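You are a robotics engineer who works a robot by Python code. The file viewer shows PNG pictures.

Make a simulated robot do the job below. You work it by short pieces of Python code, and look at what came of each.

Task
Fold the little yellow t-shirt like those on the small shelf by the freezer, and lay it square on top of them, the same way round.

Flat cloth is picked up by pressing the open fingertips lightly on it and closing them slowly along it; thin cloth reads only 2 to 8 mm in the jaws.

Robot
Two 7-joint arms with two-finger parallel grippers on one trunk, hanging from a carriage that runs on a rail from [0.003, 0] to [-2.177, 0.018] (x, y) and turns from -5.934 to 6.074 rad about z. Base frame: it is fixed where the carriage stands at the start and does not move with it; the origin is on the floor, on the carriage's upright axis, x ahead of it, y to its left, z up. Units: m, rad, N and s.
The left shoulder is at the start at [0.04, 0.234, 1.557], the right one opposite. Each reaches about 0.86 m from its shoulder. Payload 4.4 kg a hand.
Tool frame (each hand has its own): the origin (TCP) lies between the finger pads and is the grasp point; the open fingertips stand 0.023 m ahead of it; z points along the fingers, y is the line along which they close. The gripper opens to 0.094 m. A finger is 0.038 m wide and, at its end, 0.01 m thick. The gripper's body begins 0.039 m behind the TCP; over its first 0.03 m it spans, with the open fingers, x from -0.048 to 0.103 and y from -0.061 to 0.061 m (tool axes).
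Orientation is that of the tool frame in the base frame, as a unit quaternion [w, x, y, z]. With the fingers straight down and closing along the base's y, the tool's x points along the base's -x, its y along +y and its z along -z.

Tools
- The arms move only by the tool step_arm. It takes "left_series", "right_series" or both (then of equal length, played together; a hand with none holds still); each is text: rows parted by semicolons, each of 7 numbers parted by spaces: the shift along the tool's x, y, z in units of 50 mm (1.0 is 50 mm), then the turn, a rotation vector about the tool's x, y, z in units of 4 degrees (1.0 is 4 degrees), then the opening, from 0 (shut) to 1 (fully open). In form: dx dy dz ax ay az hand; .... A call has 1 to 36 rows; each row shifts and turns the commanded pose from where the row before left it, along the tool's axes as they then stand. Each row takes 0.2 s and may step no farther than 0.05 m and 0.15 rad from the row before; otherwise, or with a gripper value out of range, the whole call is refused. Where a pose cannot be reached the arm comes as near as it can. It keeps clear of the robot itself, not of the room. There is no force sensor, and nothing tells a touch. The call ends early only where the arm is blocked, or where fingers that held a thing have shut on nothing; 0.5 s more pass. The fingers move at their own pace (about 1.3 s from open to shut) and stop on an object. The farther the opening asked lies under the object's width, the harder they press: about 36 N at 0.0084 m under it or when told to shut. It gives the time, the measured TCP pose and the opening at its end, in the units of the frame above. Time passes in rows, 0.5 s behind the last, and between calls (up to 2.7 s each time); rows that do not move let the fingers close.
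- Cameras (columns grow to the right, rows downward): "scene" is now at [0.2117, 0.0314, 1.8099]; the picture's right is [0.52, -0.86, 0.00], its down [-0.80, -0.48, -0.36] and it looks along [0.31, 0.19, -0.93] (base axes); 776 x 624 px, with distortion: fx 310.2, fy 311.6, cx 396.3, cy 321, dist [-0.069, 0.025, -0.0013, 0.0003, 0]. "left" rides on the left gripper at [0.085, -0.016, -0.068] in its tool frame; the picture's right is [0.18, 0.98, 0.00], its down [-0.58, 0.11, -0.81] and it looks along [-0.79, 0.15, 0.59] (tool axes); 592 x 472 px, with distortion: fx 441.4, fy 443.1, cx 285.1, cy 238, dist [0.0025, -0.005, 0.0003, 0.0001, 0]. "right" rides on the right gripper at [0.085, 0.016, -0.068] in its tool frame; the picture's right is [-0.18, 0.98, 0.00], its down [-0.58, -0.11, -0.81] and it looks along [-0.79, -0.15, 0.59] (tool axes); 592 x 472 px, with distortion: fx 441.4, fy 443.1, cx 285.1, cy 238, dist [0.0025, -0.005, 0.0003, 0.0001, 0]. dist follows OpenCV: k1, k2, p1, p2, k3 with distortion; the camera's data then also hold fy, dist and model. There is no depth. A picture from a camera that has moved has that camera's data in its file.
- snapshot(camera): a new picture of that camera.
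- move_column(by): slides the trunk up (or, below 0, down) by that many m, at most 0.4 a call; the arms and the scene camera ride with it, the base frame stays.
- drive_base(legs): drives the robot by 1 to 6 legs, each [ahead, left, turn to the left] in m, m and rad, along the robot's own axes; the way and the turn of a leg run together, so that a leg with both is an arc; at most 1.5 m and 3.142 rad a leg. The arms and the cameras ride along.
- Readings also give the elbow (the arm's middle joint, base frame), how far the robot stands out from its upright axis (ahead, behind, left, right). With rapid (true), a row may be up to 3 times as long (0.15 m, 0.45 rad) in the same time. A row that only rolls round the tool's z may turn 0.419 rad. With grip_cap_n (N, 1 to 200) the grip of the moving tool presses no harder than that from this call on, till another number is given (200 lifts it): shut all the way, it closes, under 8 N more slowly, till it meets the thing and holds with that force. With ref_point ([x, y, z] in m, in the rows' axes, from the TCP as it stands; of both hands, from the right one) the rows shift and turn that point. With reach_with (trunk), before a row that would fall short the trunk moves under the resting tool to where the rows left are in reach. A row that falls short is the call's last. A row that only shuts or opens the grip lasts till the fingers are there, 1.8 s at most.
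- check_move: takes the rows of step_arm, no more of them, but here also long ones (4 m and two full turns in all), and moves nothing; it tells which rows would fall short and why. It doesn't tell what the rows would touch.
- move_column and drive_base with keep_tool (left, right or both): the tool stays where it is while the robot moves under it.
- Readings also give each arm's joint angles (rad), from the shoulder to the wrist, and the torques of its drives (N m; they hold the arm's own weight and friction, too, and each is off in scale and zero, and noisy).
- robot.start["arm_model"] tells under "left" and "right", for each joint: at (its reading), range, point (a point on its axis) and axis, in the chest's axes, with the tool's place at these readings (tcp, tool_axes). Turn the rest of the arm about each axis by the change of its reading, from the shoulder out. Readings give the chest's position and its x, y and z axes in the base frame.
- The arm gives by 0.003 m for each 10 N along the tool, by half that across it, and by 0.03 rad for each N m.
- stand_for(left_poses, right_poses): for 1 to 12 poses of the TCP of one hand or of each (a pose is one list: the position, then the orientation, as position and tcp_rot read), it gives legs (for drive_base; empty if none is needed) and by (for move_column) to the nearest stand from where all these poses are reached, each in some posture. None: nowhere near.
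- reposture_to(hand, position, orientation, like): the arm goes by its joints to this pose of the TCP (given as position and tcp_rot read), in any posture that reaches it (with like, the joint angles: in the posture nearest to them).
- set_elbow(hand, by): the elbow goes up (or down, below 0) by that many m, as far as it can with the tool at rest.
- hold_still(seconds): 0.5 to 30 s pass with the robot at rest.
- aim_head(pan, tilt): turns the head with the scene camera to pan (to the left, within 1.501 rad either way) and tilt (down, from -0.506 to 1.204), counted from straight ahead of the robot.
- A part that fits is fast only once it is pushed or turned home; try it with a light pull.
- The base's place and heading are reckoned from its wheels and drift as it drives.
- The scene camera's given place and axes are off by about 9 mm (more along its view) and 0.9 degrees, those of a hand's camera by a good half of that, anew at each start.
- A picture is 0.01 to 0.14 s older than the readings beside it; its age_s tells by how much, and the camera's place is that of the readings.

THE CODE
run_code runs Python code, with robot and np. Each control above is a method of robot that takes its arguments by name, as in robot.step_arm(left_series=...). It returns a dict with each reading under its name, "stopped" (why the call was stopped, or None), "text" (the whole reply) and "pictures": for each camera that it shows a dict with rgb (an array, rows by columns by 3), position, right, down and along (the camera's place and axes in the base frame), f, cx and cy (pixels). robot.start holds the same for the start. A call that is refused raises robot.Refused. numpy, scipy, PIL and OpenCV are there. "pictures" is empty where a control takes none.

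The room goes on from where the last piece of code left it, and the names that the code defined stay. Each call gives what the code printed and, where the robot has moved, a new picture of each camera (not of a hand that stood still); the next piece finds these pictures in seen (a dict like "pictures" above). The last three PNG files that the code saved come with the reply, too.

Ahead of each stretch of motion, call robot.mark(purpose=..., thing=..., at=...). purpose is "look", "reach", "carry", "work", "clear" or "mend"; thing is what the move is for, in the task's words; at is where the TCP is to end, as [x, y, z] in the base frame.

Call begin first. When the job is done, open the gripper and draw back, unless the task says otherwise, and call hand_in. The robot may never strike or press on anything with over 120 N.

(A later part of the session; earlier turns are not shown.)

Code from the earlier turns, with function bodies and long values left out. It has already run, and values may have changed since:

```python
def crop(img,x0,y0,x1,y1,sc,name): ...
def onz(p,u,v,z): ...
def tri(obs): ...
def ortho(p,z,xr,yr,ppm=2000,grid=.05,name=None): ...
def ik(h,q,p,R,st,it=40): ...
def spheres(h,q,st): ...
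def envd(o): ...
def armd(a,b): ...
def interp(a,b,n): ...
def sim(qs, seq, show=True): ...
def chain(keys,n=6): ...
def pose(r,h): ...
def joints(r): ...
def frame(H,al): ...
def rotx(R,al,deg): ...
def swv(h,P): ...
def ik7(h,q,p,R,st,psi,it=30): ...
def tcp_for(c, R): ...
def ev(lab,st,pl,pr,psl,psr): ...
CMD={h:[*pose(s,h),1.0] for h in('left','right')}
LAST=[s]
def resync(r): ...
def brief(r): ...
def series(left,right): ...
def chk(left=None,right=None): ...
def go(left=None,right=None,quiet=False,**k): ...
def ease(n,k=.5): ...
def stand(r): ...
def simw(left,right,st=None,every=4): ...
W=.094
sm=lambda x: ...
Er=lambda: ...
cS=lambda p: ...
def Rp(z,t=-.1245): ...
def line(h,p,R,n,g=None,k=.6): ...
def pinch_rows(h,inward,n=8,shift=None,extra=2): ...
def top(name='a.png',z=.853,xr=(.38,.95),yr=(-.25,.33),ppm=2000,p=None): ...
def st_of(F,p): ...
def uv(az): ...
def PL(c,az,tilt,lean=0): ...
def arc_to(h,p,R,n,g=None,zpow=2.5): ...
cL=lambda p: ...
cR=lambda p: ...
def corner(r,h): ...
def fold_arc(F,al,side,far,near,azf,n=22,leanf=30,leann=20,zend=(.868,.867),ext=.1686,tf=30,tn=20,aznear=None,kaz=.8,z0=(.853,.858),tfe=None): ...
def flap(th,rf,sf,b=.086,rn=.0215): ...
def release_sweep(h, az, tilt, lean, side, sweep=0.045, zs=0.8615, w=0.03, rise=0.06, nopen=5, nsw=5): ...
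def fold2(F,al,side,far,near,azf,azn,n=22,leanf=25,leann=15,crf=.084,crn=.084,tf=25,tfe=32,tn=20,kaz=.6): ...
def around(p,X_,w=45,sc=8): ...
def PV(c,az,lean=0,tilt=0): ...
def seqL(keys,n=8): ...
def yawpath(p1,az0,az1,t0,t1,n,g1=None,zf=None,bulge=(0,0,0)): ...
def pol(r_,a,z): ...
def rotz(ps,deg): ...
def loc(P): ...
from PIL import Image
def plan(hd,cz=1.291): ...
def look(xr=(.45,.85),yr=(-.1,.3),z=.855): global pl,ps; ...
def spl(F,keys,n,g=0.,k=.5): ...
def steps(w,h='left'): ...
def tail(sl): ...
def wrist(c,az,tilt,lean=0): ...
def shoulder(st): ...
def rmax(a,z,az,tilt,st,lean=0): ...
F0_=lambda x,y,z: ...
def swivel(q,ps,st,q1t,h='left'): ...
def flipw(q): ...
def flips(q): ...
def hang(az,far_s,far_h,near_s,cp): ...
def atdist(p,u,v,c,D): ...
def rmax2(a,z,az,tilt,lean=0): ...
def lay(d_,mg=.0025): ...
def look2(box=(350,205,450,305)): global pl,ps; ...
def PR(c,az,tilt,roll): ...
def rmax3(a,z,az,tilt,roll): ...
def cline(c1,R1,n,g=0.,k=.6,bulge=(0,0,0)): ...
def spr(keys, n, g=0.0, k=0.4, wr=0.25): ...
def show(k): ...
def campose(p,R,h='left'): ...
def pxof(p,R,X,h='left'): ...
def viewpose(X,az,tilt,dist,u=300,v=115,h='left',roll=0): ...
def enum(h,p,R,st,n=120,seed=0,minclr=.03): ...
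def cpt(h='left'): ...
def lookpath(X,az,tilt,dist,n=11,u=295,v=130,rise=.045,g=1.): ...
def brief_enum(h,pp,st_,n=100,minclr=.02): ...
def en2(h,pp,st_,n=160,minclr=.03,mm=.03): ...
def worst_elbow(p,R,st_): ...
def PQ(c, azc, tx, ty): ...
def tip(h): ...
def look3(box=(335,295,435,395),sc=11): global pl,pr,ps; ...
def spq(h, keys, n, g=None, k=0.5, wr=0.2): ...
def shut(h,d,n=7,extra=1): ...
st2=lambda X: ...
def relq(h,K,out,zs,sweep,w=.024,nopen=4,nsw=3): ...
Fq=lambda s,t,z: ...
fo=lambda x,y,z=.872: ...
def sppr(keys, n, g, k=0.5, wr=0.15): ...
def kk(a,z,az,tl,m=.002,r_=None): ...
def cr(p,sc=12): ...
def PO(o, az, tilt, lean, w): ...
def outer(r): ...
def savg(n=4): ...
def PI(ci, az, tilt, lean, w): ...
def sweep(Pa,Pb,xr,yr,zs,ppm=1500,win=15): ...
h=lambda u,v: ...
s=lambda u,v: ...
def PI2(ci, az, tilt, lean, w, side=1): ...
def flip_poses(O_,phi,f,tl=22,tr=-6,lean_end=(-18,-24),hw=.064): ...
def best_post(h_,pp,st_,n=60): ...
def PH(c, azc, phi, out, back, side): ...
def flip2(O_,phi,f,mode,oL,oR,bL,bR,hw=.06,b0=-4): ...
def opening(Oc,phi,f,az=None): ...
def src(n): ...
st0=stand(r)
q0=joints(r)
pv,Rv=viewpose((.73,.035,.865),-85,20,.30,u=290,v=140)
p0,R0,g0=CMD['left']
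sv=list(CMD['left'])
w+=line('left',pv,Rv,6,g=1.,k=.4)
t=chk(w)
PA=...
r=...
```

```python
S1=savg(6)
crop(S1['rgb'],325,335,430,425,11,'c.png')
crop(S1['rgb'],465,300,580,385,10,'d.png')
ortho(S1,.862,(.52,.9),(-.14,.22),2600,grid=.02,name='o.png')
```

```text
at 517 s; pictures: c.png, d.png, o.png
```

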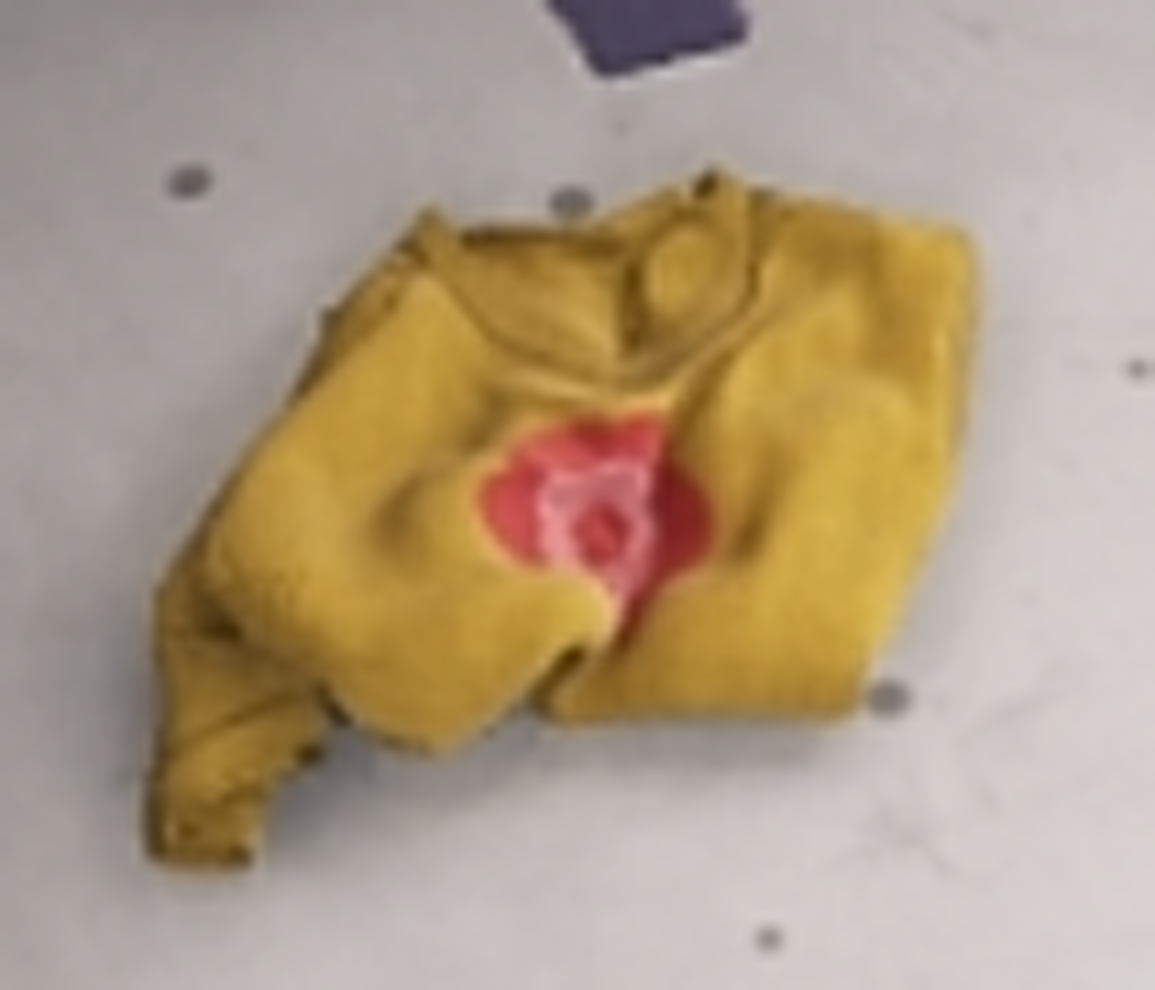

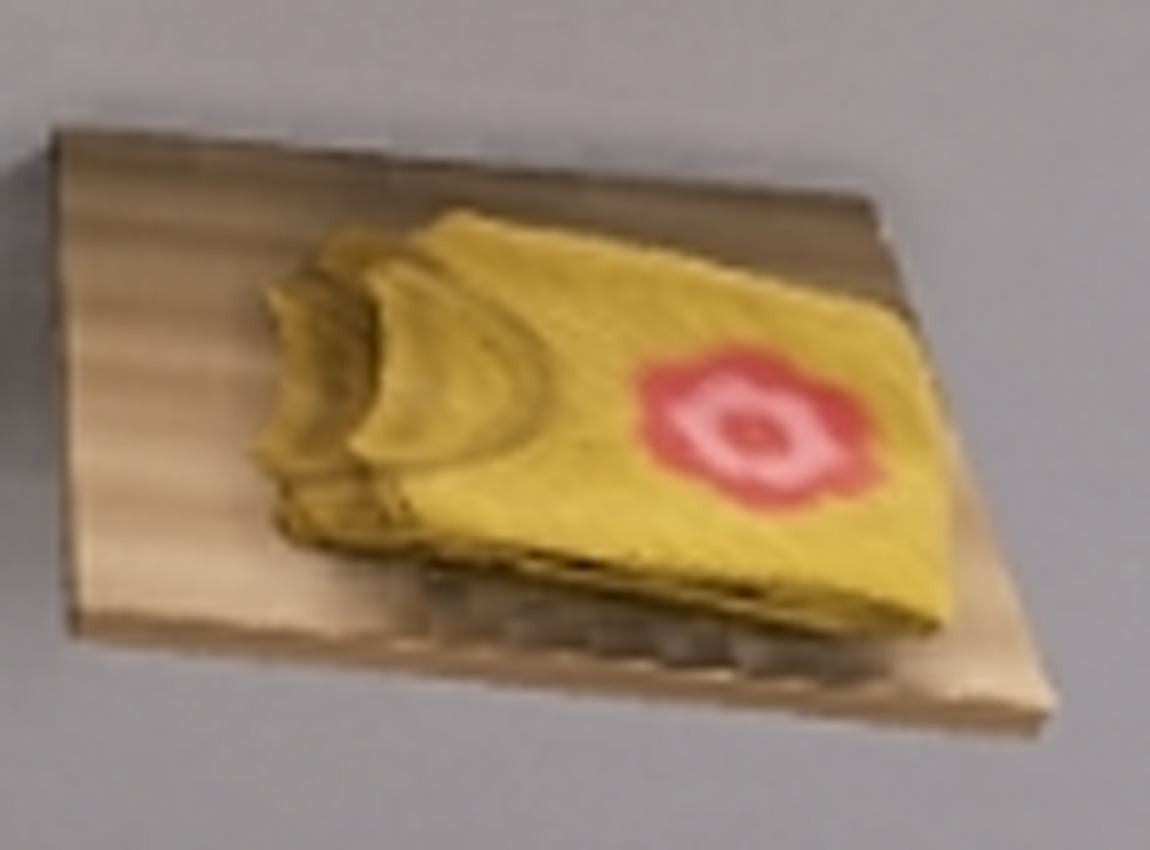

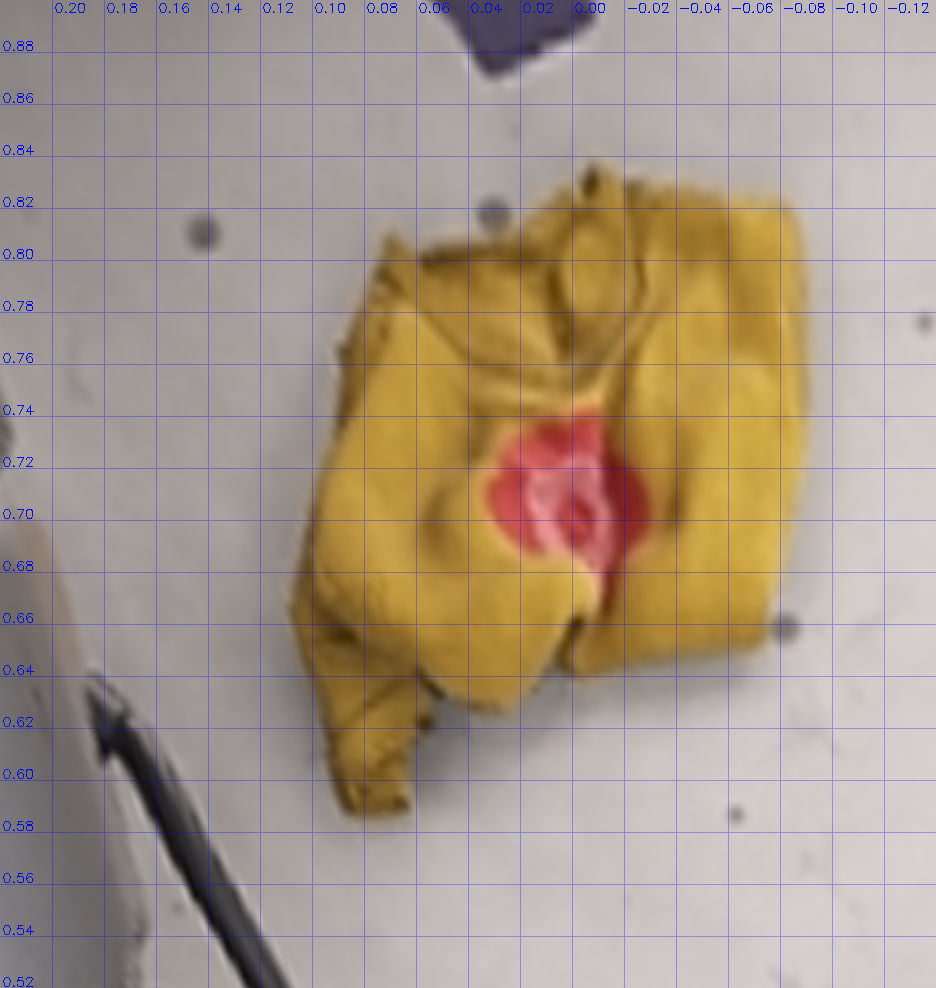

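```python
r=LAST[0];st0=stand(r);q0=joints(r);hold=tuple(CMD['left'][:2])
ci=np.array([.7965,.028,.8575])
def openk(f):
    th=np.pi*f;rad=.168
    c=np.array([ci[0]-(rad-rad*np.cos(th)),ci[1]-.018*f,.858+.008*f+.88*rad*np.sin(th)])
    return c
for hd,zc in((-55,1.27),(-45,1.27),(-35,1.27),(-25,1.27)):
    for le in(-12,12):
        seq=[('',(h_,zc),hold,None) for h_ in np.linspace(-77,hd,5)]
        seq+=[('pin',(hd,zc),PI2(ci,-72,8,0,.036,1),None)]
        seq+=[('f%.1f'%f if i%4==3 else '',(hd,zc),PL(openk(f),-72-16*f,8,le*f),None) for i,f in enumerate(np.linspace(0,1,13)[1:])]
        print(hd,le);q,o=sim(q0,seq);print('  worst elbow',max(worst_elbow(*s_[2],s_[1]) for s_ in seq),o[:,0].max())
p_,R_=PL([0,0,0],-72,8,12);print(R_.round(2))
```

```text
-55 -12
pin     err 0.050 0.000 arms 0.345 L lid 0.098 R table 0.268 elb [0.59 0.11 1.33] [-0.22 -0.53  1.2 ] [-1.1  2.2 -0.2  1.3 -2.8 -0.4  1.9] [ 1.3  0.8 -1.5  2.   1.1 -1.3 -2.1]
f0.3    err 0.000 0.000 arms 0.345 L lid 0.192 R table 0.268 elb [0.54 0.06 1.45] [-0.22 -0.53  1.2 ] [-0.8  2.5 -0.5  1.7 -2.8 -0.5  1.7] [ 1.3  0.8 -1.5  2.   1.1 -1.3 -2.1]
f0.7    err 0.000 0.000 arms 0.345 L table 0.187 R table 0.268 elb [0.52 0.08 1.49] [-0.22 -0.53  1.2 ] [-0.6  2.5 -0.5  2.2 -2.8 -0.2  1.6] [ 1.3  0.8 -1.5  2.   1.1 -1.3 -2.1]
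f1.0    err 0.000 0.000 arms 0.345 L table 0.053 R table 0.268 elb [0.58 0.09 1.36] [-0.22 -0.53  1.2 ] [-1.1  2.3 -0.2  2.2 -2.8  0.1  1.4] [ 1.3  0.8 -1.5  2.   1.1 -1.3 -2.1]
  worst elbow 0.376 0.05038295930162943
-55 12
pin     err 0.050 0.000 arms 0.345 L lid 0.098 R table 0.268 elb [0.59 0.11 1.33] [-0.22 -0.53  1.2 ] [-1.1  2.2 -0.2  1.3 -2.8 -0.4  1.9] [ 1.3  0.8 -1.5  2.   1.1 -1.3 -2.1]
f0.3    err 0.000 0.000 arms 0.345 L lid 0.192 R table 0.268 elb [0.54 0.06 1.46] [-0.22 -0.53  1.2 ] [-0.8  2.5 -0.5  1.8 -2.8 -0.3  1.6] [ 1.3  0.8 -1.5  2.   1.1 -1.3 -2.1]
f0.7    err 0.000 0.000 arms 0.345 L table 0.176 R table 0.268 elb [0.51 0.08 1.5 ] [-0.22 -0.53  1.2 ] [-0.6  2.5 -0.5  2.4 -2.8  0.2  1.6] [ 1.3  0.8 -1.5  2.   1.1 -1.3 -2.1]
f1.0    err 0.011 0.000 arms 0.345 L table 0.029 R table 0.268 elb [0.59 0.15 1.32] [-0.22 -0.53  1.2 ] [-1.1  2.1 -0.   2.4 -2.8  0.8  1.3] [ 1.3  0.8 -1.5  2.   1.1 -1.3 -2.1]
  worst elbow 0.38 0.05038295930162943
-45 -12
pin     err 0.087 0.000 arms 0.345 L lid 0.127 R table 0.243 elb [0.56 0.13 1.36] [-0.12 -0.56  1.2 ] [-1.1  2.4 -0.1  1.3 -2.8 -0.4  1.9] [ 1.3  0.8 -1.5  2.   1.1 -1.3 -2.1]
f0.3    err 0.026 0.000 arms 0.345 L lid 0.184 R table 0.243 elb [0.53 0.11 1.43] [-0.12 -0.56  1.2 ] [-0.9  2.5 -0.3  1.6 -2.8 -0.6  1.7] [ 1.3  0.8 -1.5  2.   1.1 -1.3 -2.1]
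f0.7    err 0.082 0.000 arms 0.345 L table 0.180 R table 0.243 elb [0.51 0.13 1.48] [-0.12 -0.56  1.2 ] [-0.7  2.5 -0.3  2.1 -2.8 -0.2  1.6] [ 1.3  0.8 -1.5  2.   1.1 -1.3 -2.1]
f1.0    err 0.007 0.000 arms 0.345 L table 0.059 R table 0.243 elb [0.56 0.11 1.37] [-0.12 -0.56  1.2 ] [-1.1  2.5 -0.   2.2 -2.2  0.1  0.9] [ 1.3  0.8 -1.5  2.   1.1 -1.3 -2.1]
  worst elbow 0.378 0.08677806348445086
-45 12
pin     err 0.087 0.000 arms 0.345 L lid 0.127 R table 0.243 elb [0.56 0.13 1.36] [-0.12 -0.56  1.2 ] [-1.1  2.4 -0.1  1.3 -2.8 -0.4  1.9] [ 1.3  0.8 -1.5  2.   1.1 -1.3 -2.1]
f0.3    err 0.081 0.000 arms 0.345 L lid 0.184 R table 0.243 elb [0.53 0.11 1.44] [-0.12 -0.56  1.2 ] [-0.9  2.5 -0.3  1.7 -2.8 -0.4  1.6] [ 1.3  0.8 -1.5  2.   1.1 -1.3 -2.1]
f0.7    err 0.000 0.000 arms 0.345 L table 0.175 R table 0.243 elb [0.51 0.18 1.47] [-0.12 -0.56  1.2 ] [-0.7  2.4 -0.1  2.3 -2.   0.4  0.7] [ 1.3  0.8 -1.5  2.   1.1 -1.3 -2.1]
f1.0    err 0.027 0.000 arms 0.345 L table 0.046 R table 0.243 elb [0.55 0.09 1.37] [-0.12 -0.56  1.2 ] [-1.1  2.5  0.   2.4 -2.8  0.7  1.5] [ 1.3  0.8 -1.5  2.   1.1 -1.3 -2.1]
  worst elbow 0.381 0.08677806348445086
-35 -12
pin     err 0.150 0.000 arms 0.345 L lid 0.137 R table 0.211 elb [0.53 0.17 1.37] [-0.02 -0.58  1.2 ] [-1.1  2.5 -0.1  1.4 -2.8 -0.4  1.6] [ 1.3  0.8 -1.5  2.   1.1 -1.3 -2.1]
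f0.3    err 0.080 0.000 arms 0.345 L lid 0.173 R table 0.211 elb [0.52 0.18 1.4 ] [-0.02 -0.58  1.2 ] [-1.   2.5 -0.1  1.5 -2.8 -0.5  1.6] [ 1.3  0.8 -1.5  2.   1.1 -1.3 -2.1]
f0.7    err 0.072 0.000 arms 0.345 L lid 0.173 R table 0.211 elb [0.49 0.2  1.45] [-0.02 -0.58  1.2 ] [-0.8  2.5 -0.1  2.  -2.8 -0.2  1.8] [ 1.3  0.8 -1.5  2.   1.1 -1.3 -2.1]
f1.0    err 0.031 0.000 arms 0.345 L table 0.072 R table 0.211 elb [0.53 0.17 1.38] [-0.02 -0.58  1.2 ] [-1.1  2.5  0.2  2.1 -1.4  0.2  0. ] [ 1.3  0.8 -1.5  2.   1.1 -1.3 -2.1]
  worst elbow 0.378 0.1496559467379145
-35 12
pin     err 0.150 0.000 arms 0.345 L lid 0.137 R table 0.211 elb [0.53 0.17 1.37] [-0.02 -0.58  1.2 ] [-1.1  2.5 -0.1  1.4 -2.8 -0.4  1.6] [ 1.3  0.8 -1.5  2.   1.1 -1.3 -2.1]
f0.3    err 0.081 0.000 arms 0.345 L lid 0.181 R table 0.211 elb [0.51 0.18 1.41] [-0.02 -0.58  1.2 ] [-1.   2.5 -0.   1.6 -2.8 -0.3  1.8] [ 1.3  0.8 -1.5  2.   1.1 -1.3 -2.1]
f0.7    err 0.000 0.000 arms 0.345 L table 0.176 R table 0.211 elb [0.49 0.19 1.46] [-0.02 -0.58  1.2 ] [-0.8  2.5  0.1  2.2 -1.8  0.4  0.5] [ 1.3  0.8 -1.5  2.   1.1 -1.3 -2.1]
f1.0    err 0.045 0.000 arms 0.331 L table 0.060 R table 0.211 elb [0.53 0.17 1.38] [-0.02 -0.58  1.2 ] [-1.1  2.5  0.2  2.3 -2.6  0.6  1.2] [ 1.3  0.8 -1.5  2.   1.1 -1.3 -2.1]
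  worst elbow 0.381 0.1496559467379145
-25 -12
pin     err 0.206 0.000 arms 0.345 L wall 0.116 R table 0.167 elb [0.49 0.26 1.37] [ 0.08 -0.57  1.2 ] [-1.1  2.5  0.1  1.5 -2.8 -0.3  1.5] [ 1.3  0.8 -1.5  2.   1.1 -1.3 -2.1]
f0.3    err 0.138 0.000 arms 0.345 L wall 0.116 R table 0.167 elb [0.49 0.26 1.39] [ 0.08 -0.57  1.2 ] [-1.1  2.5  0.2  1.5 -2.8 -0.4  1.5] [ 1.3  0.8 -1.5  2.   1.1 -1.3 -2.1]
f0.7    err 0.143 0.000 arms 0.345 L wall 0.107 R table 0.167 elb [0.47 0.27 1.43] [ 0.08 -0.57  1.2 ] [-1.   2.5  0.1  2.  -2.8 -0.2  1.5] [ 1.3  0.8 -1.5  2.   1.1 -1.3 -2.1]
f1.0    err 0.071 0.000 arms 0.283 L table 0.080 R table 0.167 elb [0.49 0.25 1.38] [ 0.08 -0.57  1.2 ] [-1.1  2.5  0.4  2.1 -1.3  0.4 -0.1] [ 1.3  0.8 -1.5  2.   1.1 -1.3 -2.1]
  worst elbow 0.375 0.2057656618010094
-25 12
pin     err 0.206 0.000 arms 0.345 L wall 0.116 R table 0.167 elb [0.49 0.26 1.37] [ 0.08 -0.57  1.2 ] [-1.1  2.5  0.1  1.5 -2.8 -0.3  1.5] [ 1.3  0.8 -1.5  2.   1.1 -1.3 -2.1]
f0.3    err 0.152 0.000 arms 0.345 L wall 0.115 R table 0.167 elb [0.49 0.26 1.39] [ 0.08 -0.57  1.2 ] [-1.1  2.5  0.2  1.6 -2.8 -0.3  1.4] [ 1.3  0.8 -1.5  2.   1.1 -1.3 -2.1]
f0.7    err 0.000 0.000 arms 0.272 L wall 0.122 R table 0.167 elb [0.48 0.25 1.41] [ 0.08 -0.57  1.2 ] [-1.   2.5  0.5  2.  -1.7  0.6  0.3] [ 1.3  0.8 -1.5  2.   1.1 -1.3 -2.1]
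f1.0    err 0.077 0.000 arms 0.273 L pegs 0.076 R table 0.167 elb [0.49 0.25 1.38] [ 0.08 -0.57  1.2 ] [-1.1  2.5  0.4  2.2 -2.3  0.6  0.8] [ 1.3  0.8 -1.5  2.   1.1 -1.3 -2.1]
  worst elbow 0.38 0.2057656618010094
[[ 0.28 -0.93  0.24]
 [-0.95 -0.3  -0.07]
 [ 0.14 -0.21 -0.97]]
at 517 s; pictures: none, as the robot has not moved
```

```python
def openk(f,ex=.45,ey=-.012):
    th=np.pi*f;rad=(ci[0]-ex)/2
    return np.array([ci[0]-(rad-rad*np.cos(th)),ci[1]+(ey-ci[1])*sm(f),.858+.008*f+.145*np.sin(th)])
for hd,zc in((-77,1.27),(-70,1.27),(-65,1.27),(-77,1.33),(-68,1.33)):
    for le in(-15,0):
        seq=[('',(h_,zc),hold,None) for h_ in np.linspace(-77,hd,3)]
        P_=PI2(ci,-72,8,0,.036,1);ln=line('left',*P_,4)
        seq+=[('pin' if i==3 else '',(hd,zc),ln[i][:2],None) for i in range(4)]
        seq+=[('f%.1f'%f if i%8==7 else '',(hd,zc),PL(openk(f),-72-16*f,8,le*f),None) for i,f in enumerate(np.linspace(0,1,17)[1:])]
        print(hd,zc,le);q,o=sim(q0,seq);print('  worst elbow',max(worst_elbow(*s_[2],s_[1]) for s_ in seq),o[:,0].max(),o[:,3].min())
w=line('left',*PI2(ci,-72,8,0,.036,1),8,g=.036/W)+[(*PL(openk(f),-72-16*f,8,-10*f),0.) for f in ease(22,.4)]
t=chk(w)
```

```text
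-77 1.27 -15
pin     err 0.000 0.000 arms 0.345 L lid 0.064 R table 0.267 elb [0.61 0.03 1.3 ] [-0.4  -0.41  1.2 ] [-0.8  1.8 -0.8  1.2 -2.8 -0.5  1.5] [ 1.3  0.8 -1.5  2.   1.1 -1.3 -2.1]
f0.5    err 0.000 0.000 arms 0.345 L lid 0.208 R table 0.267 elb [0.54 0.   1.5 ] [-0.4  -0.41  1.2 ] [-0.3  2.3 -1.3  2.1 -2.5 -0.4  1.2] [ 1.3  0.8 -1.5  2.   1.1 -1.3 -2.1]
f1.0    err 0.000 0.000 arms 0.345 L table 0.050 R table 0.267 elb [0.6  0.09 1.34] [-0.4  -0.41  1.2 ] [ 0.   1.8 -1.3  2.3 -2.6  0.2  1. ] [ 1.3  0.8 -1.5  2.   1.1 -1.3 -2.1]
  worst elbow 0.338 0.00018262291007111085 0.04957162772954152
-77 1.27 0
pin     err 0.000 0.000 arms 0.345 L lid 0.064 R table 0.267 elb [0.61 0.03 1.3 ] [-0.4  -0.41  1.2 ] [-0.8  1.8 -0.8  1.2 -2.8 -0.5  1.5] [ 1.3  0.8 -1.5  2.   1.1 -1.3 -2.1]
f0.5    err 0.000 0.000 arms 0.345 L lid 0.213 R table 0.267 elb [0.53 0.03 1.51] [-0.4  -0.41  1.2 ] [-0.2  2.3 -1.3  2.1 -2.5 -0.2  1.1] [ 1.3  0.8 -1.5  2.   1.1 -1.3 -2.1]
f1.0    err 0.000 0.000 arms 0.345 L table 0.030 R table 0.267 elb [0.59 0.14 1.31] [-0.4  -0.41  1.2 ] [ 0.6  1.8 -1.9  2.4 -2.8  0.6  1.1] [ 1.3  0.8 -1.5  2.   1.1 -1.3 -2.1]
  worst elbow 0.344 0.0068966397135259965 0.029742939824382357
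-70 1.27 -15
pin     err 0.000 0.000 arms 0.345 L lid 0.064 R table 0.274 elb [0.61 0.04 1.3 ] [-0.35 -0.46  1.2 ] [-1.1  2.  -0.5  1.2 -2.8 -0.5  1.6] [ 1.3  0.8 -1.5  2.   1.1 -1.3 -2.1]
f0.5    err 0.000 0.000 arms 0.345 L lid 0.208 R table 0.274 elb [0.53 0.04 1.5 ] [-0.35 -0.46  1.2 ] [-0.4  2.4 -1.   2.1 -2.7 -0.4  1.4] [ 1.3  0.8 -1.5  2.   1.1 -1.3 -2.1]
f1.0    err 0.000 0.000 arms 0.345 L table 0.050 R table 0.274 elb [0.6  0.08 1.35] [-0.35 -0.46  1.2 ] [-0.7  1.9 -0.6  2.3 -2.8  0.2  1.2] [ 1.3  0.8 -1.5  2.   1.1 -1.3 -2.1]
  worst elbow 0.348 0.00019263123056612418 0.049560278316454376
-70 1.27 0
pin     err 0.000 0.000 arms 0.345 L lid 0.064 R table 0.274 elb [0.61 0.04 1.3 ] [-0.35 -0.46  1.2 ] [-1.1  2.  -0.5  1.2 -2.8 -0.5  1.6] [ 1.3  0.8 -1.5  2.   1.1 -1.3 -2.1]
f0.5    err 0.000 0.000 arms 0.345 L lid 0.213 R table 0.274 elb [0.53 0.05 1.5 ] [-0.35 -0.46  1.2 ] [-0.3  2.4 -1.   2.1 -2.7 -0.2  1.4] [ 1.3  0.8 -1.5  2.   1.1 -1.3 -2.1]
f1.0    err 0.000 0.000 arms 0.345 L table 0.030 R table 0.274 elb [0.6  0.12 1.32] [-0.35 -0.46  1.2 ] [-0.5  1.8 -0.8  2.4 -2.8  0.6  1.2] [ 1.3  0.8 -1.5  2.   1.1 -1.3 -2.1]
  worst elbow 0.353 0.0023848119057786454 0.029696351809408994
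-65 1.27 -15
pin     err 0.015 0.000 arms 0.345 L lid 0.071 R table 0.280 elb [0.6  0.08 1.3 ] [-0.31 -0.49  1.2 ] [-1.1  2.  -0.3  1.2 -2.8 -0.5  1.8] [ 1.3  0.8 -1.5  2.   1.1 -1.3 -2.1]
f0.5    err 0.000 0.000 arms 0.345 L lid 0.208 R table 0.280 elb [0.53 0.05 1.5 ] [-0.31 -0.49  1.2 ] [-0.5  2.4 -0.9  2.  -2.8 -0.4  1.5] [ 1.3  0.8 -1.5  2.   1.1 -1.3 -2.1]
f1.0    err 0.000 0.000 arms 0.345 L table 0.050 R table 0.280 elb [0.6  0.07 1.35] [-0.31 -0.49  1.2 ] [-0.9  2.1 -0.4  2.3 -2.8  0.2  1.4] [ 1.3  0.8 -1.5  2.   1.1 -1.3 -2.1]
  worst elbow 0.354 0.015446337148217826 0.049582220012715214
-65 1.27 0
pin     err 0.015 0.000 arms 0.345 L lid 0.071 R table 0.280 elb [0.6  0.08 1.3 ] [-0.31 -0.49  1.2 ] [-1.1  2.  -0.3  1.2 -2.8 -0.5  1.8] [ 1.3  0.8 -1.5  2.   1.1 -1.3 -2.1]
f0.5    err 0.000 0.000 arms 0.345 L lid 0.213 R table 0.280 elb [0.52 0.06 1.5 ] [-0.31 -0.49  1.2 ] [-0.4  2.4 -0.9  2.1 -2.8 -0.2  1.5] [ 1.3  0.8 -1.5  2.   1.1 -1.3 -2.1]
f1.0    err 0.000 0.000 arms 0.345 L table 0.030 R table 0.280 elb [0.6  0.1  1.32] [-0.31 -0.49  1.2 ] [-0.9  1.9 -0.3  2.4 -2.8  0.6  1.3] [ 1.3  0.8 -1.5  2.   1.1 -1.3 -2.1]
  worst elbow 0.358 0.015446337148217826 0.029724531185817922
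-77 1.33 -15
pin     err 0.017 0.000 arms 0.345 L lid 0.075 R table 0.325 elb [0.61 0.04 1.32] [-0.4  -0.41  1.26] [-1.1  1.7 -0.4  1.1 -2.8 -0.5  1.5] [ 1.3  0.8 -1.5  2.   1.1 -1.3 -2.1]
f0.5    err 0.000 0.000 arms 0.345 L lid 0.208 R table 0.325 elb [0.57 0.02 1.51] [-0.4  -0.41  1.26] [-0.3  2.2 -1.2  2.  -2.5 -0.3  1.1] [ 1.3  0.8 -1.5  2.   1.1 -1.3 -2.1]
f1.0    err 0.000 0.000 arms 0.345 L table 0.050 R table 0.325 elb [0.6  0.1  1.34] [-0.4  -0.41  1.26] [ 0.1  1.7 -1.5  2.2 -2.6  0.2  0.9] [ 1.3  0.8 -1.5  2.   1.1 -1.3 -2.1]
  worst elbow 0.33 0.017309356285657558 0.04956137879160573
-77 1.33 0
pin     err 0.017 0.000 arms 0.345 L lid 0.075 R table 0.325 elb [0.61 0.04 1.32] [-0.4  -0.41  1.26] [-1.1  1.7 -0.4  1.1 -2.8 -0.5  1.5] [ 1.3  0.8 -1.5  2.   1.1 -1.3 -2.1]
f0.5    err 0.000 0.000 arms 0.345 L lid 0.213 R table 0.325 elb [0.56 0.05 1.51] [-0.4  -0.41  1.26] [-0.2  2.2 -1.3  2.1 -2.5 -0.1  1. ] [ 1.3  0.8 -1.5  2.   1.1 -1.3 -2.1]
f1.0    err 0.005 0.000 arms 0.345 L table 0.034 R table 0.325 elb [0.59 0.14 1.32] [-0.4  -0.41  1.26] [ 1.3  1.7 -2.5  2.3 -2.8  0.6  1. ] [ 1.3  0.8 -1.5  2.   1.1 -1.3 -2.1]
  worst elbow 0.337 0.017309356285657558 0.03391641040041722
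-68 1.33 -15
pin     err 0.046 0.000 arms 0.345 L lid 0.095 R table 0.325 elb [0.61 0.07 1.35] [-0.33 -0.47  1.26] [-1.1  1.9 -0.3  1.3 -2.8 -0.4  1.6] [ 1.3  0.8 -1.5  2.   1.1 -1.3 -2.1]
f0.5    err 0.000 0.000 arms 0.345 L lid 0.208 R table 0.325 elb [0.56 0.06 1.51] [-0.33 -0.47  1.26] [-0.5  2.2 -0.9  2.  -2.8 -0.3  1.5] [ 1.3  0.8 -1.5  2.   1.1 -1.3 -2.1]
f1.0    err 0.000 0.000 arms 0.345 L table 0.050 R table 0.325 elb [0.6  0.11 1.34] [-0.33 -0.47  1.26] [-1.1  1.8 -0.1  2.1 -2.5  0.3  0.9] [ 1.3  0.8 -1.5  2.   1.1 -1.3 -2.1]
  worst elbow 0.344 0.046177335712898726 0.04969297826079673
-68 1.33 0
pin     err 0.046 0.000 arms 0.345 L lid 0.095 R table 0.325 elb [0.61 0.07 1.35] [-0.33 -0.47  1.26] [-1.1  1.9 -0.3  1.3 -2.8 -0.4  1.6] [ 1.3  0.8 -1.5  2.   1.1 -1.3 -2.1]
f0.5    err 0.000 0.000 arms 0.345 L lid 0.213 R table 0.325 elb [0.56 0.06 1.51] [-0.33 -0.47  1.26] [-0.5  2.2 -0.9  2.1 -2.8 -0.1  1.4] [ 1.3  0.8 -1.5  2.   1.1 -1.3 -2.1]
f1.0    err 0.000 0.000 arms 0.345 L table 0.030 R table 0.325 elb [0.57 0.2  1.28] [-0.33 -0.47  1.26] [-0.9  1.5 -0.2  2.3 -2.6  0.8  0.7] [ 1.3  0.8 -1.5  2.   1.1 -1.3 -2.1]
  worst elbow 0.349 0.046177335712898726 0.029757053321996386
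check: every row is in reach
at 517 s; pictures: scene
```

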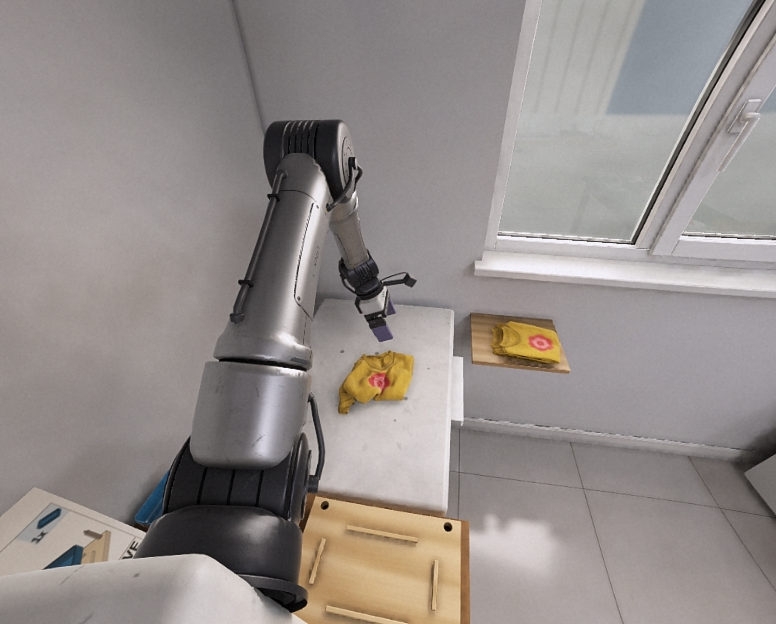

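```python
P_=PI2(ci+[0,0,.024],-72,8,0,.036,1)
w=line('left',*P_,9,g=.036/W);print(steps(w));t=chk(w)
if 'every row' in t:
    robot.mark(purpose='mend',thing='back collar of the yellow t-shirt',at=[float(x) for x in PI2(ci,-72,8,0,.036,1)[0]])
    r=go(w)
    pl=robot.snapshot(camera='left')['pictures']['left'];Image.fromarray(pl['rgb']).resize((1184,944)).save('l.png');PB=pl
    ortho(cL(pl),.860,(.72,.87),(-.04,.11),6000,grid=.01,name='o.png')
```

```text
(np.float64(0.0239), 0.046)
check: every row is in reach
t 519.4 stopped None base [0.0011, 0.0001, -1.345] chest [-0.0001, -0.0001, 1.2698]
left [0.8162 0.0283 0.9058] dev mm [ 0.9 -0.   0.3] deg 0.19 w 0.0389 elb [0.609, -0.001, 1.32] 
   q [-0.906, 1.925, -0.845, 1.234, -2.517, -0.602, 1.372] tau [6.55, 10.66, -2.51, -5.85, 0.02, -0.09, -0.02]
right [-0.0592 -0.5388  1.0365] dev mm [ 0.1 -0.1  0.6] deg 0.11 w 0.0417 elb [-0.404, -0.412, 1.201] 
   q [1.314, 0.815, -1.491, 2.021, 1.072, -1.342, -2.149] tau [19.74, 3.8, 7.13, 0.94, -0.75, 0.09, 0.17]
at 519 s; pictures: scene, left, l.png, o.png
```

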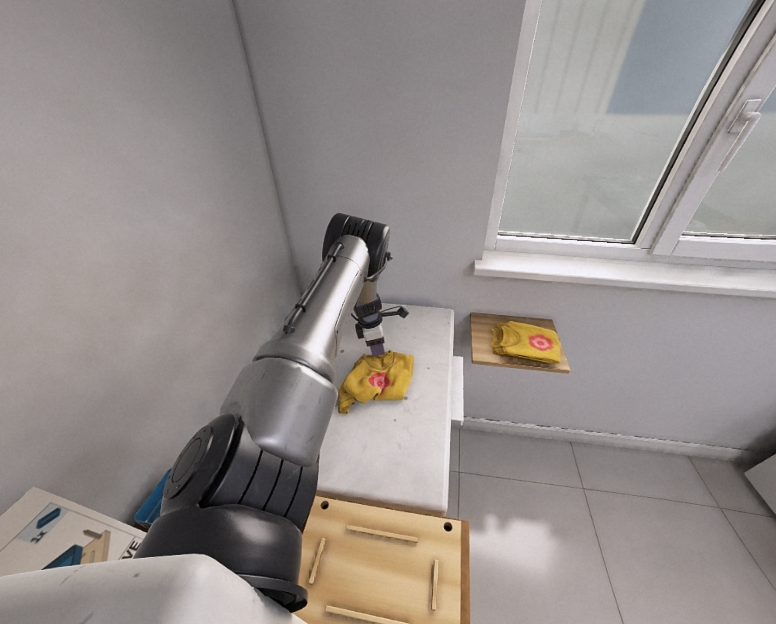

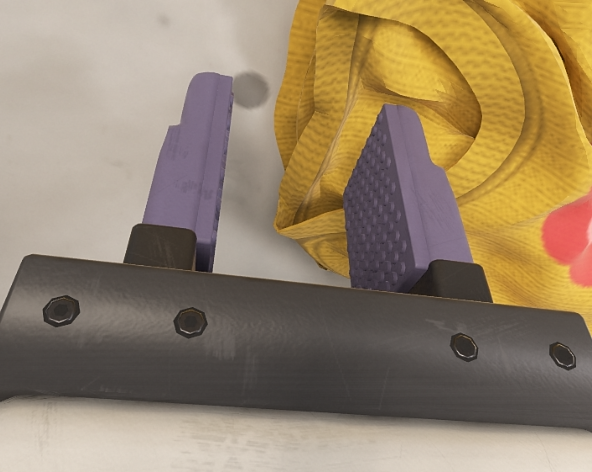

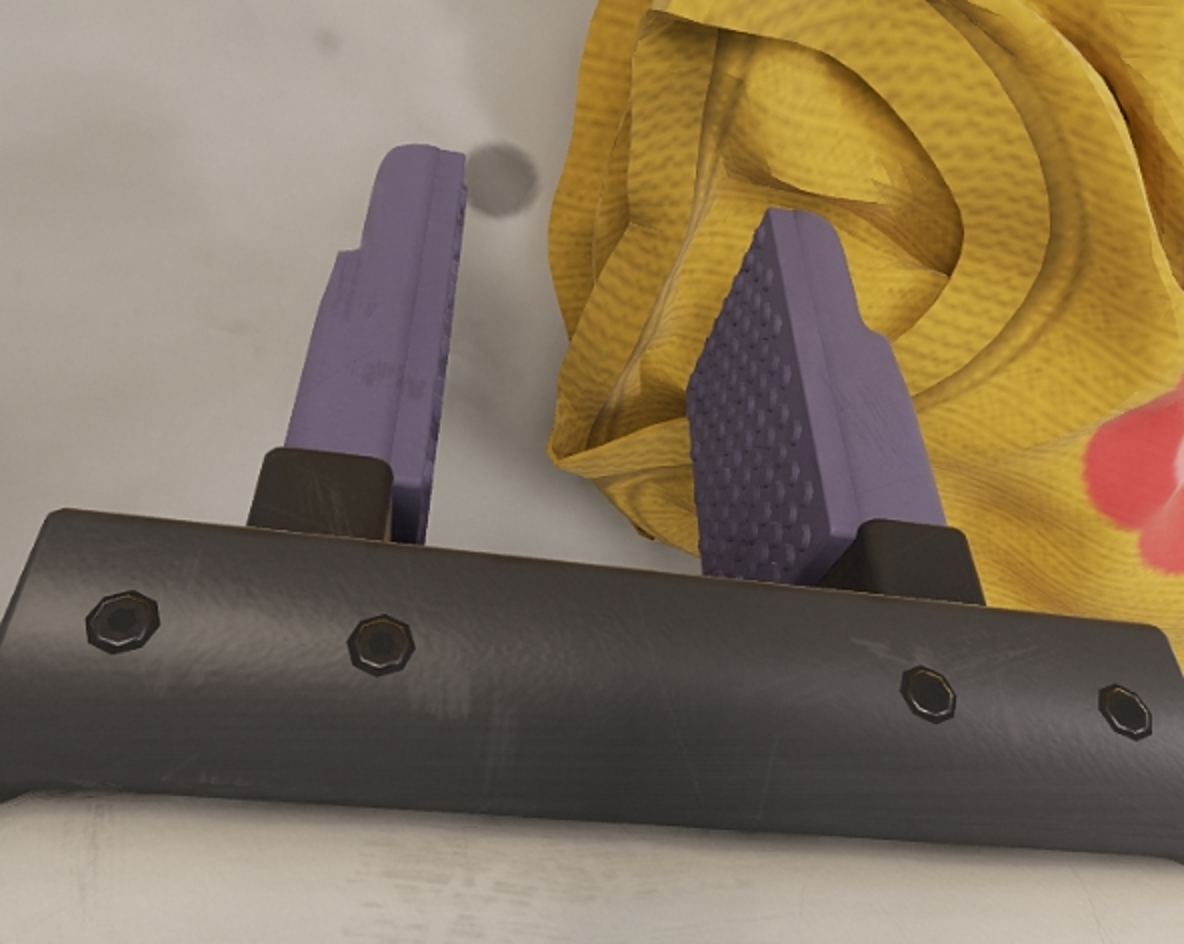

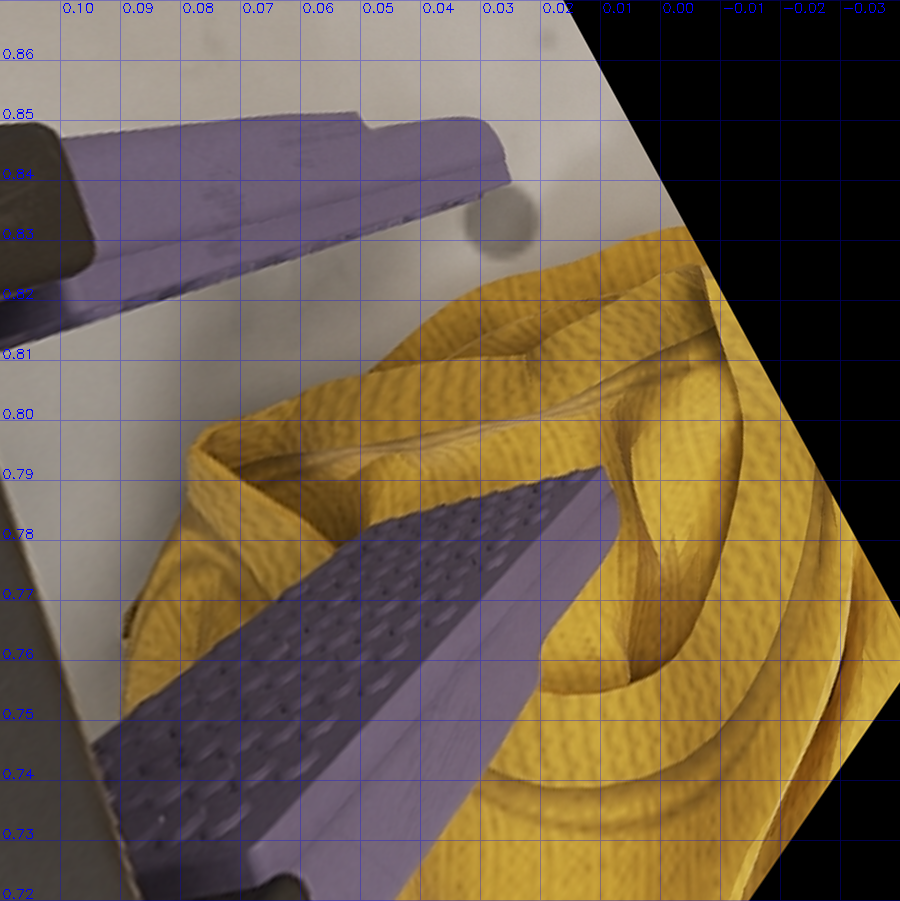

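```python
A_=cL(PA);B_=cL(PB)
for n,a,b in(('nR',(313,49),(648,12)),('nL',(365,315),(550,458)),('kink',(365,170),(630,224)),('spot',(303,171),(501,180)),('vfront',(533,155),(950,276))):
    X_,e_=tri([(A_,*h(*a)),(B_,*h(*b))]);print(n,X_.round(4),np.round(e_,4))
for z in(.852,.856,.86):
    print(z,onz(B_,*h(549,240),z).round(4),onz(A_,*h(322,140),z).round(4),onz(B_,*h(596,250),z).round(4))
```

```text
nR [ 0.8281 -0.0098  0.8705] [0.0011 0.0011]
nL [0.8026 0.0662 0.8723] [0.0002 0.0002]
kink [0.8103 0.0229 0.8592] [0.0004 0.0004]
spot [0.8308 0.0311 0.8494] [0.0002 0.0002]
vfront [0.7597 0.0034 0.8646] [0.0001 0.0001]
0.852 [0.8189 0.0362 0.852 ] [0.8254 0.0188 0.852 ] [0.8105 0.034  0.852 ]
0.856 [0.82   0.0341 0.856 ] [0.8248 0.0176 0.856 ] [0.8119 0.0319 0.856 ]
0.86 [0.8211 0.0319 0.86  ] [0.8243 0.0165 0.86  ] [0.8132 0.0298 0.86  ]
at 519 s; pictures: none, as the robot has not moved
```

```python
ci=np.array([.7945,.030,.8562])
w=line('left',*PI2(ci,-72,7,4,.036,1),5,g=.036/W)
n=8
for i in range(1,n+3):
    wc=.036*max(0,1-i/n);wa=.036-(.036-.004)*np.clip((i-1)/(n-1),0,1)
    w.append((*PI2(ci+[0,0,.0008*min(1,i/n)],-72,7,4,wa,1),wc/W))
print(steps(w));t=chk(w)
if 'every row' in t:
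    r=go(w)
    pl=robot.snapshot(camera='left')['pictures']['left'];Image.fromarray(pl['rgb']).resize((1184,944)).save('l.png')
```

```text
(np.float64(0.0066), 0.019)
check: every row is in reach
t 523.3 stopped None base [0.0012, 0.0001, -1.345] chest [0.0, -0.0001, 1.2698]
left [0.7963 0.0254 0.8822] dev mm [-0.  -0.1  1.3] deg 0.15 w 0.0025 elb [0.61, -0.0, 1.319] 
   q [-0.895, 1.918, -0.803, 1.34, -2.494, -0.414, 1.312] tau [6.55, 10.38, -1.76, -5.72, 0.02, 0.05, -0.05]
right [-0.0592 -0.5387  1.0365] dev mm [0.1 0.  0.6] deg 0.11 w 0.0417 elb [-0.404, -0.412, 1.201] 
   q [1.314, 0.817, -1.491, 2.021, 1.072, -1.342, -2.149] tau [19.58, 3.57, 7.09, 1.3, -0.78, 0.14, 0.15]
at 523 s; pictures: scene, left, l.png
```

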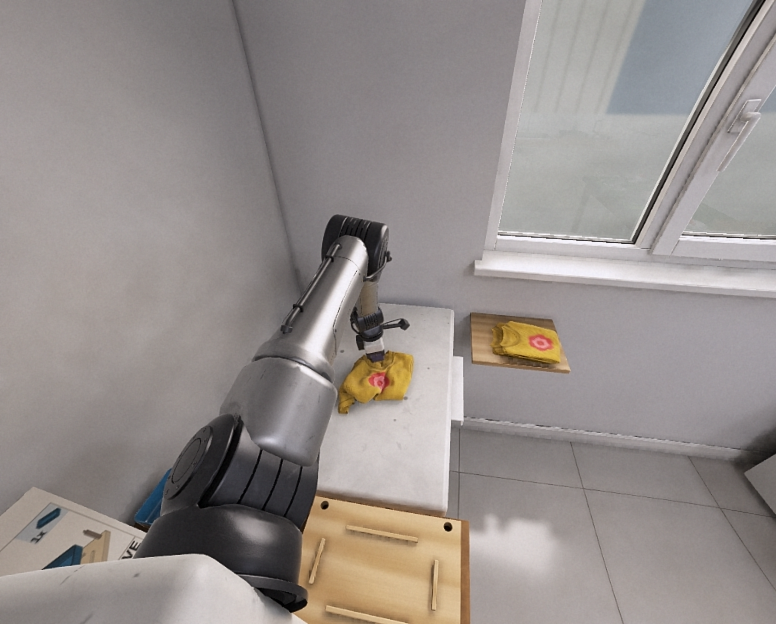

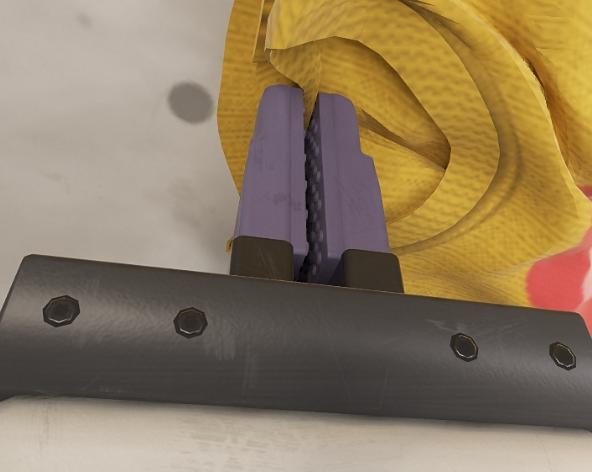

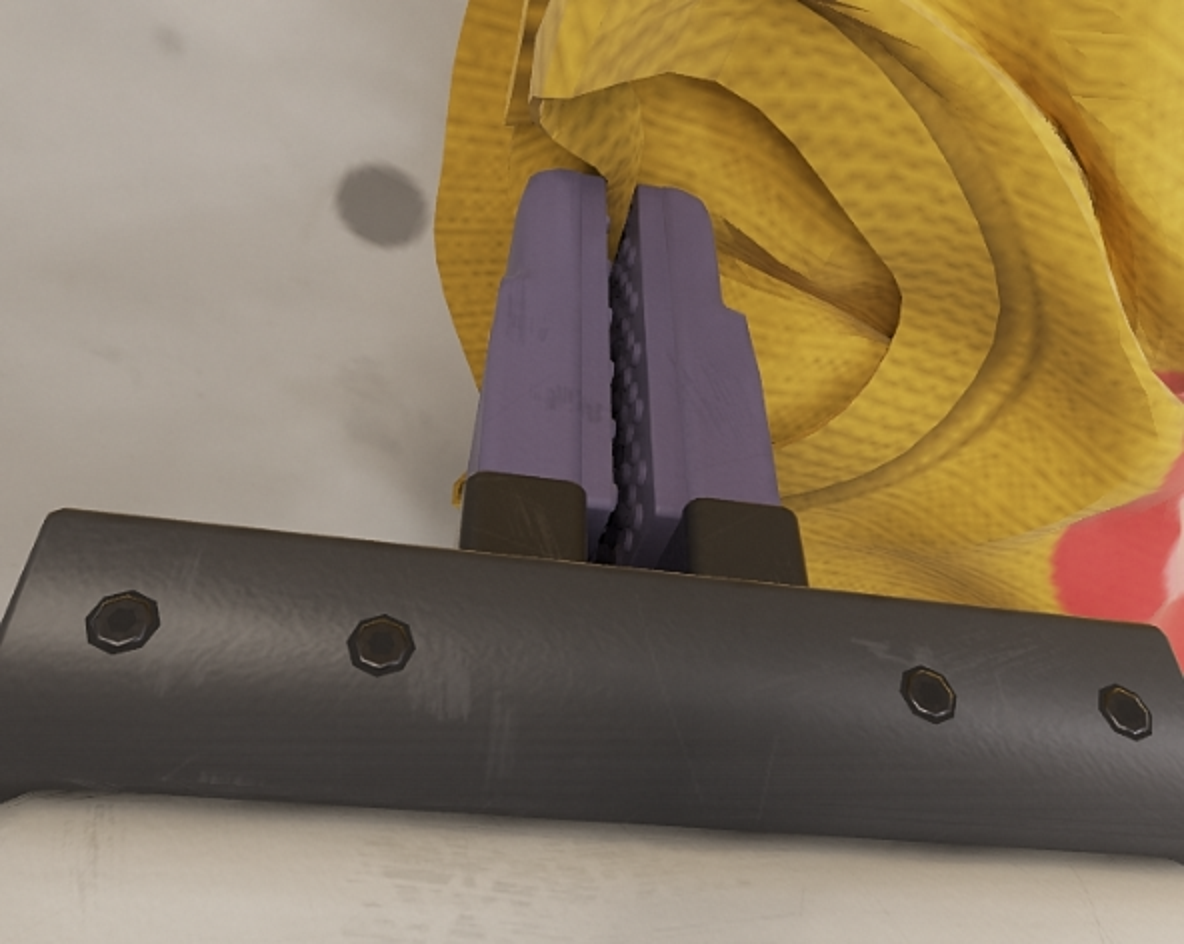

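```python
c0=CMD['left'][0]+CMD['left'][1]@np.array([-.019*np.sin(np.radians(7))/.3,0,.023]);print(c0)
def openk(f,ex=.462,ey=-.005):
    th=np.pi*f;rad=(c0[0]-ex)/2
    return np.array([c0[0]-(rad-rad*np.cos(th)),c0[1]+(ey-c0[1])*sm(f),c0[2]+.008*f+.148*np.sin(th)])
OP=[(*PL(openk(f),-72-16*f,7+f,4-8*f),0.) for f in ease(22,.4)]
print(steps(OP));t=chk(OP)
if 'every row' in t:
    robot.mark(purpose='mend',thing='little yellow t-shirt (open the half fold)',at=[float(x) for x in OP[-1][0]])
    r=go(OP[:11])
    pl=robot.snapshot(camera='left')['pictures']['left'];Image.fromarray(pl['rgb']).resize((1184,944)).save('l.png')
    S=savg(3);crop(S['rgb'],315,310,440,430,9,'c.png')
```

```text
[0.7964 0.0306 0.8571]
(np.float64(0.0293), 0.017)
check: every row is in reach
t 526.0 stopped None base [0.0011, 0.0001, -1.345] chest [-0.0001, -0.0001, 1.2695]
left [0.63   0.0075 1.034 ] dev mm [-0.1 -0.2  1. ] deg 0.27 w 0.0025 elb [0.529, 0.008, 1.506] 
   q [-0.257, 2.368, -1.29, 2.129, -2.356, -0.262, 0.951] tau [4.45, 12.73, -0.56, -3.31, -0.05, -0.13, -0.03]
right [-0.0592 -0.5388  1.0366] dev mm [ 0.1 -0.1  0.7] deg 0.11 w 0.0417 elb [-0.404, -0.412, 1.201] 
   q [1.314, 0.817, -1.491, 2.023, 1.073, -1.342, -2.149] tau [19.63, 4.24, 7.0, 1.39, -0.78, 0.05, 0.18]
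at 527 s; pictures: scene, left, l.png, c.png
```

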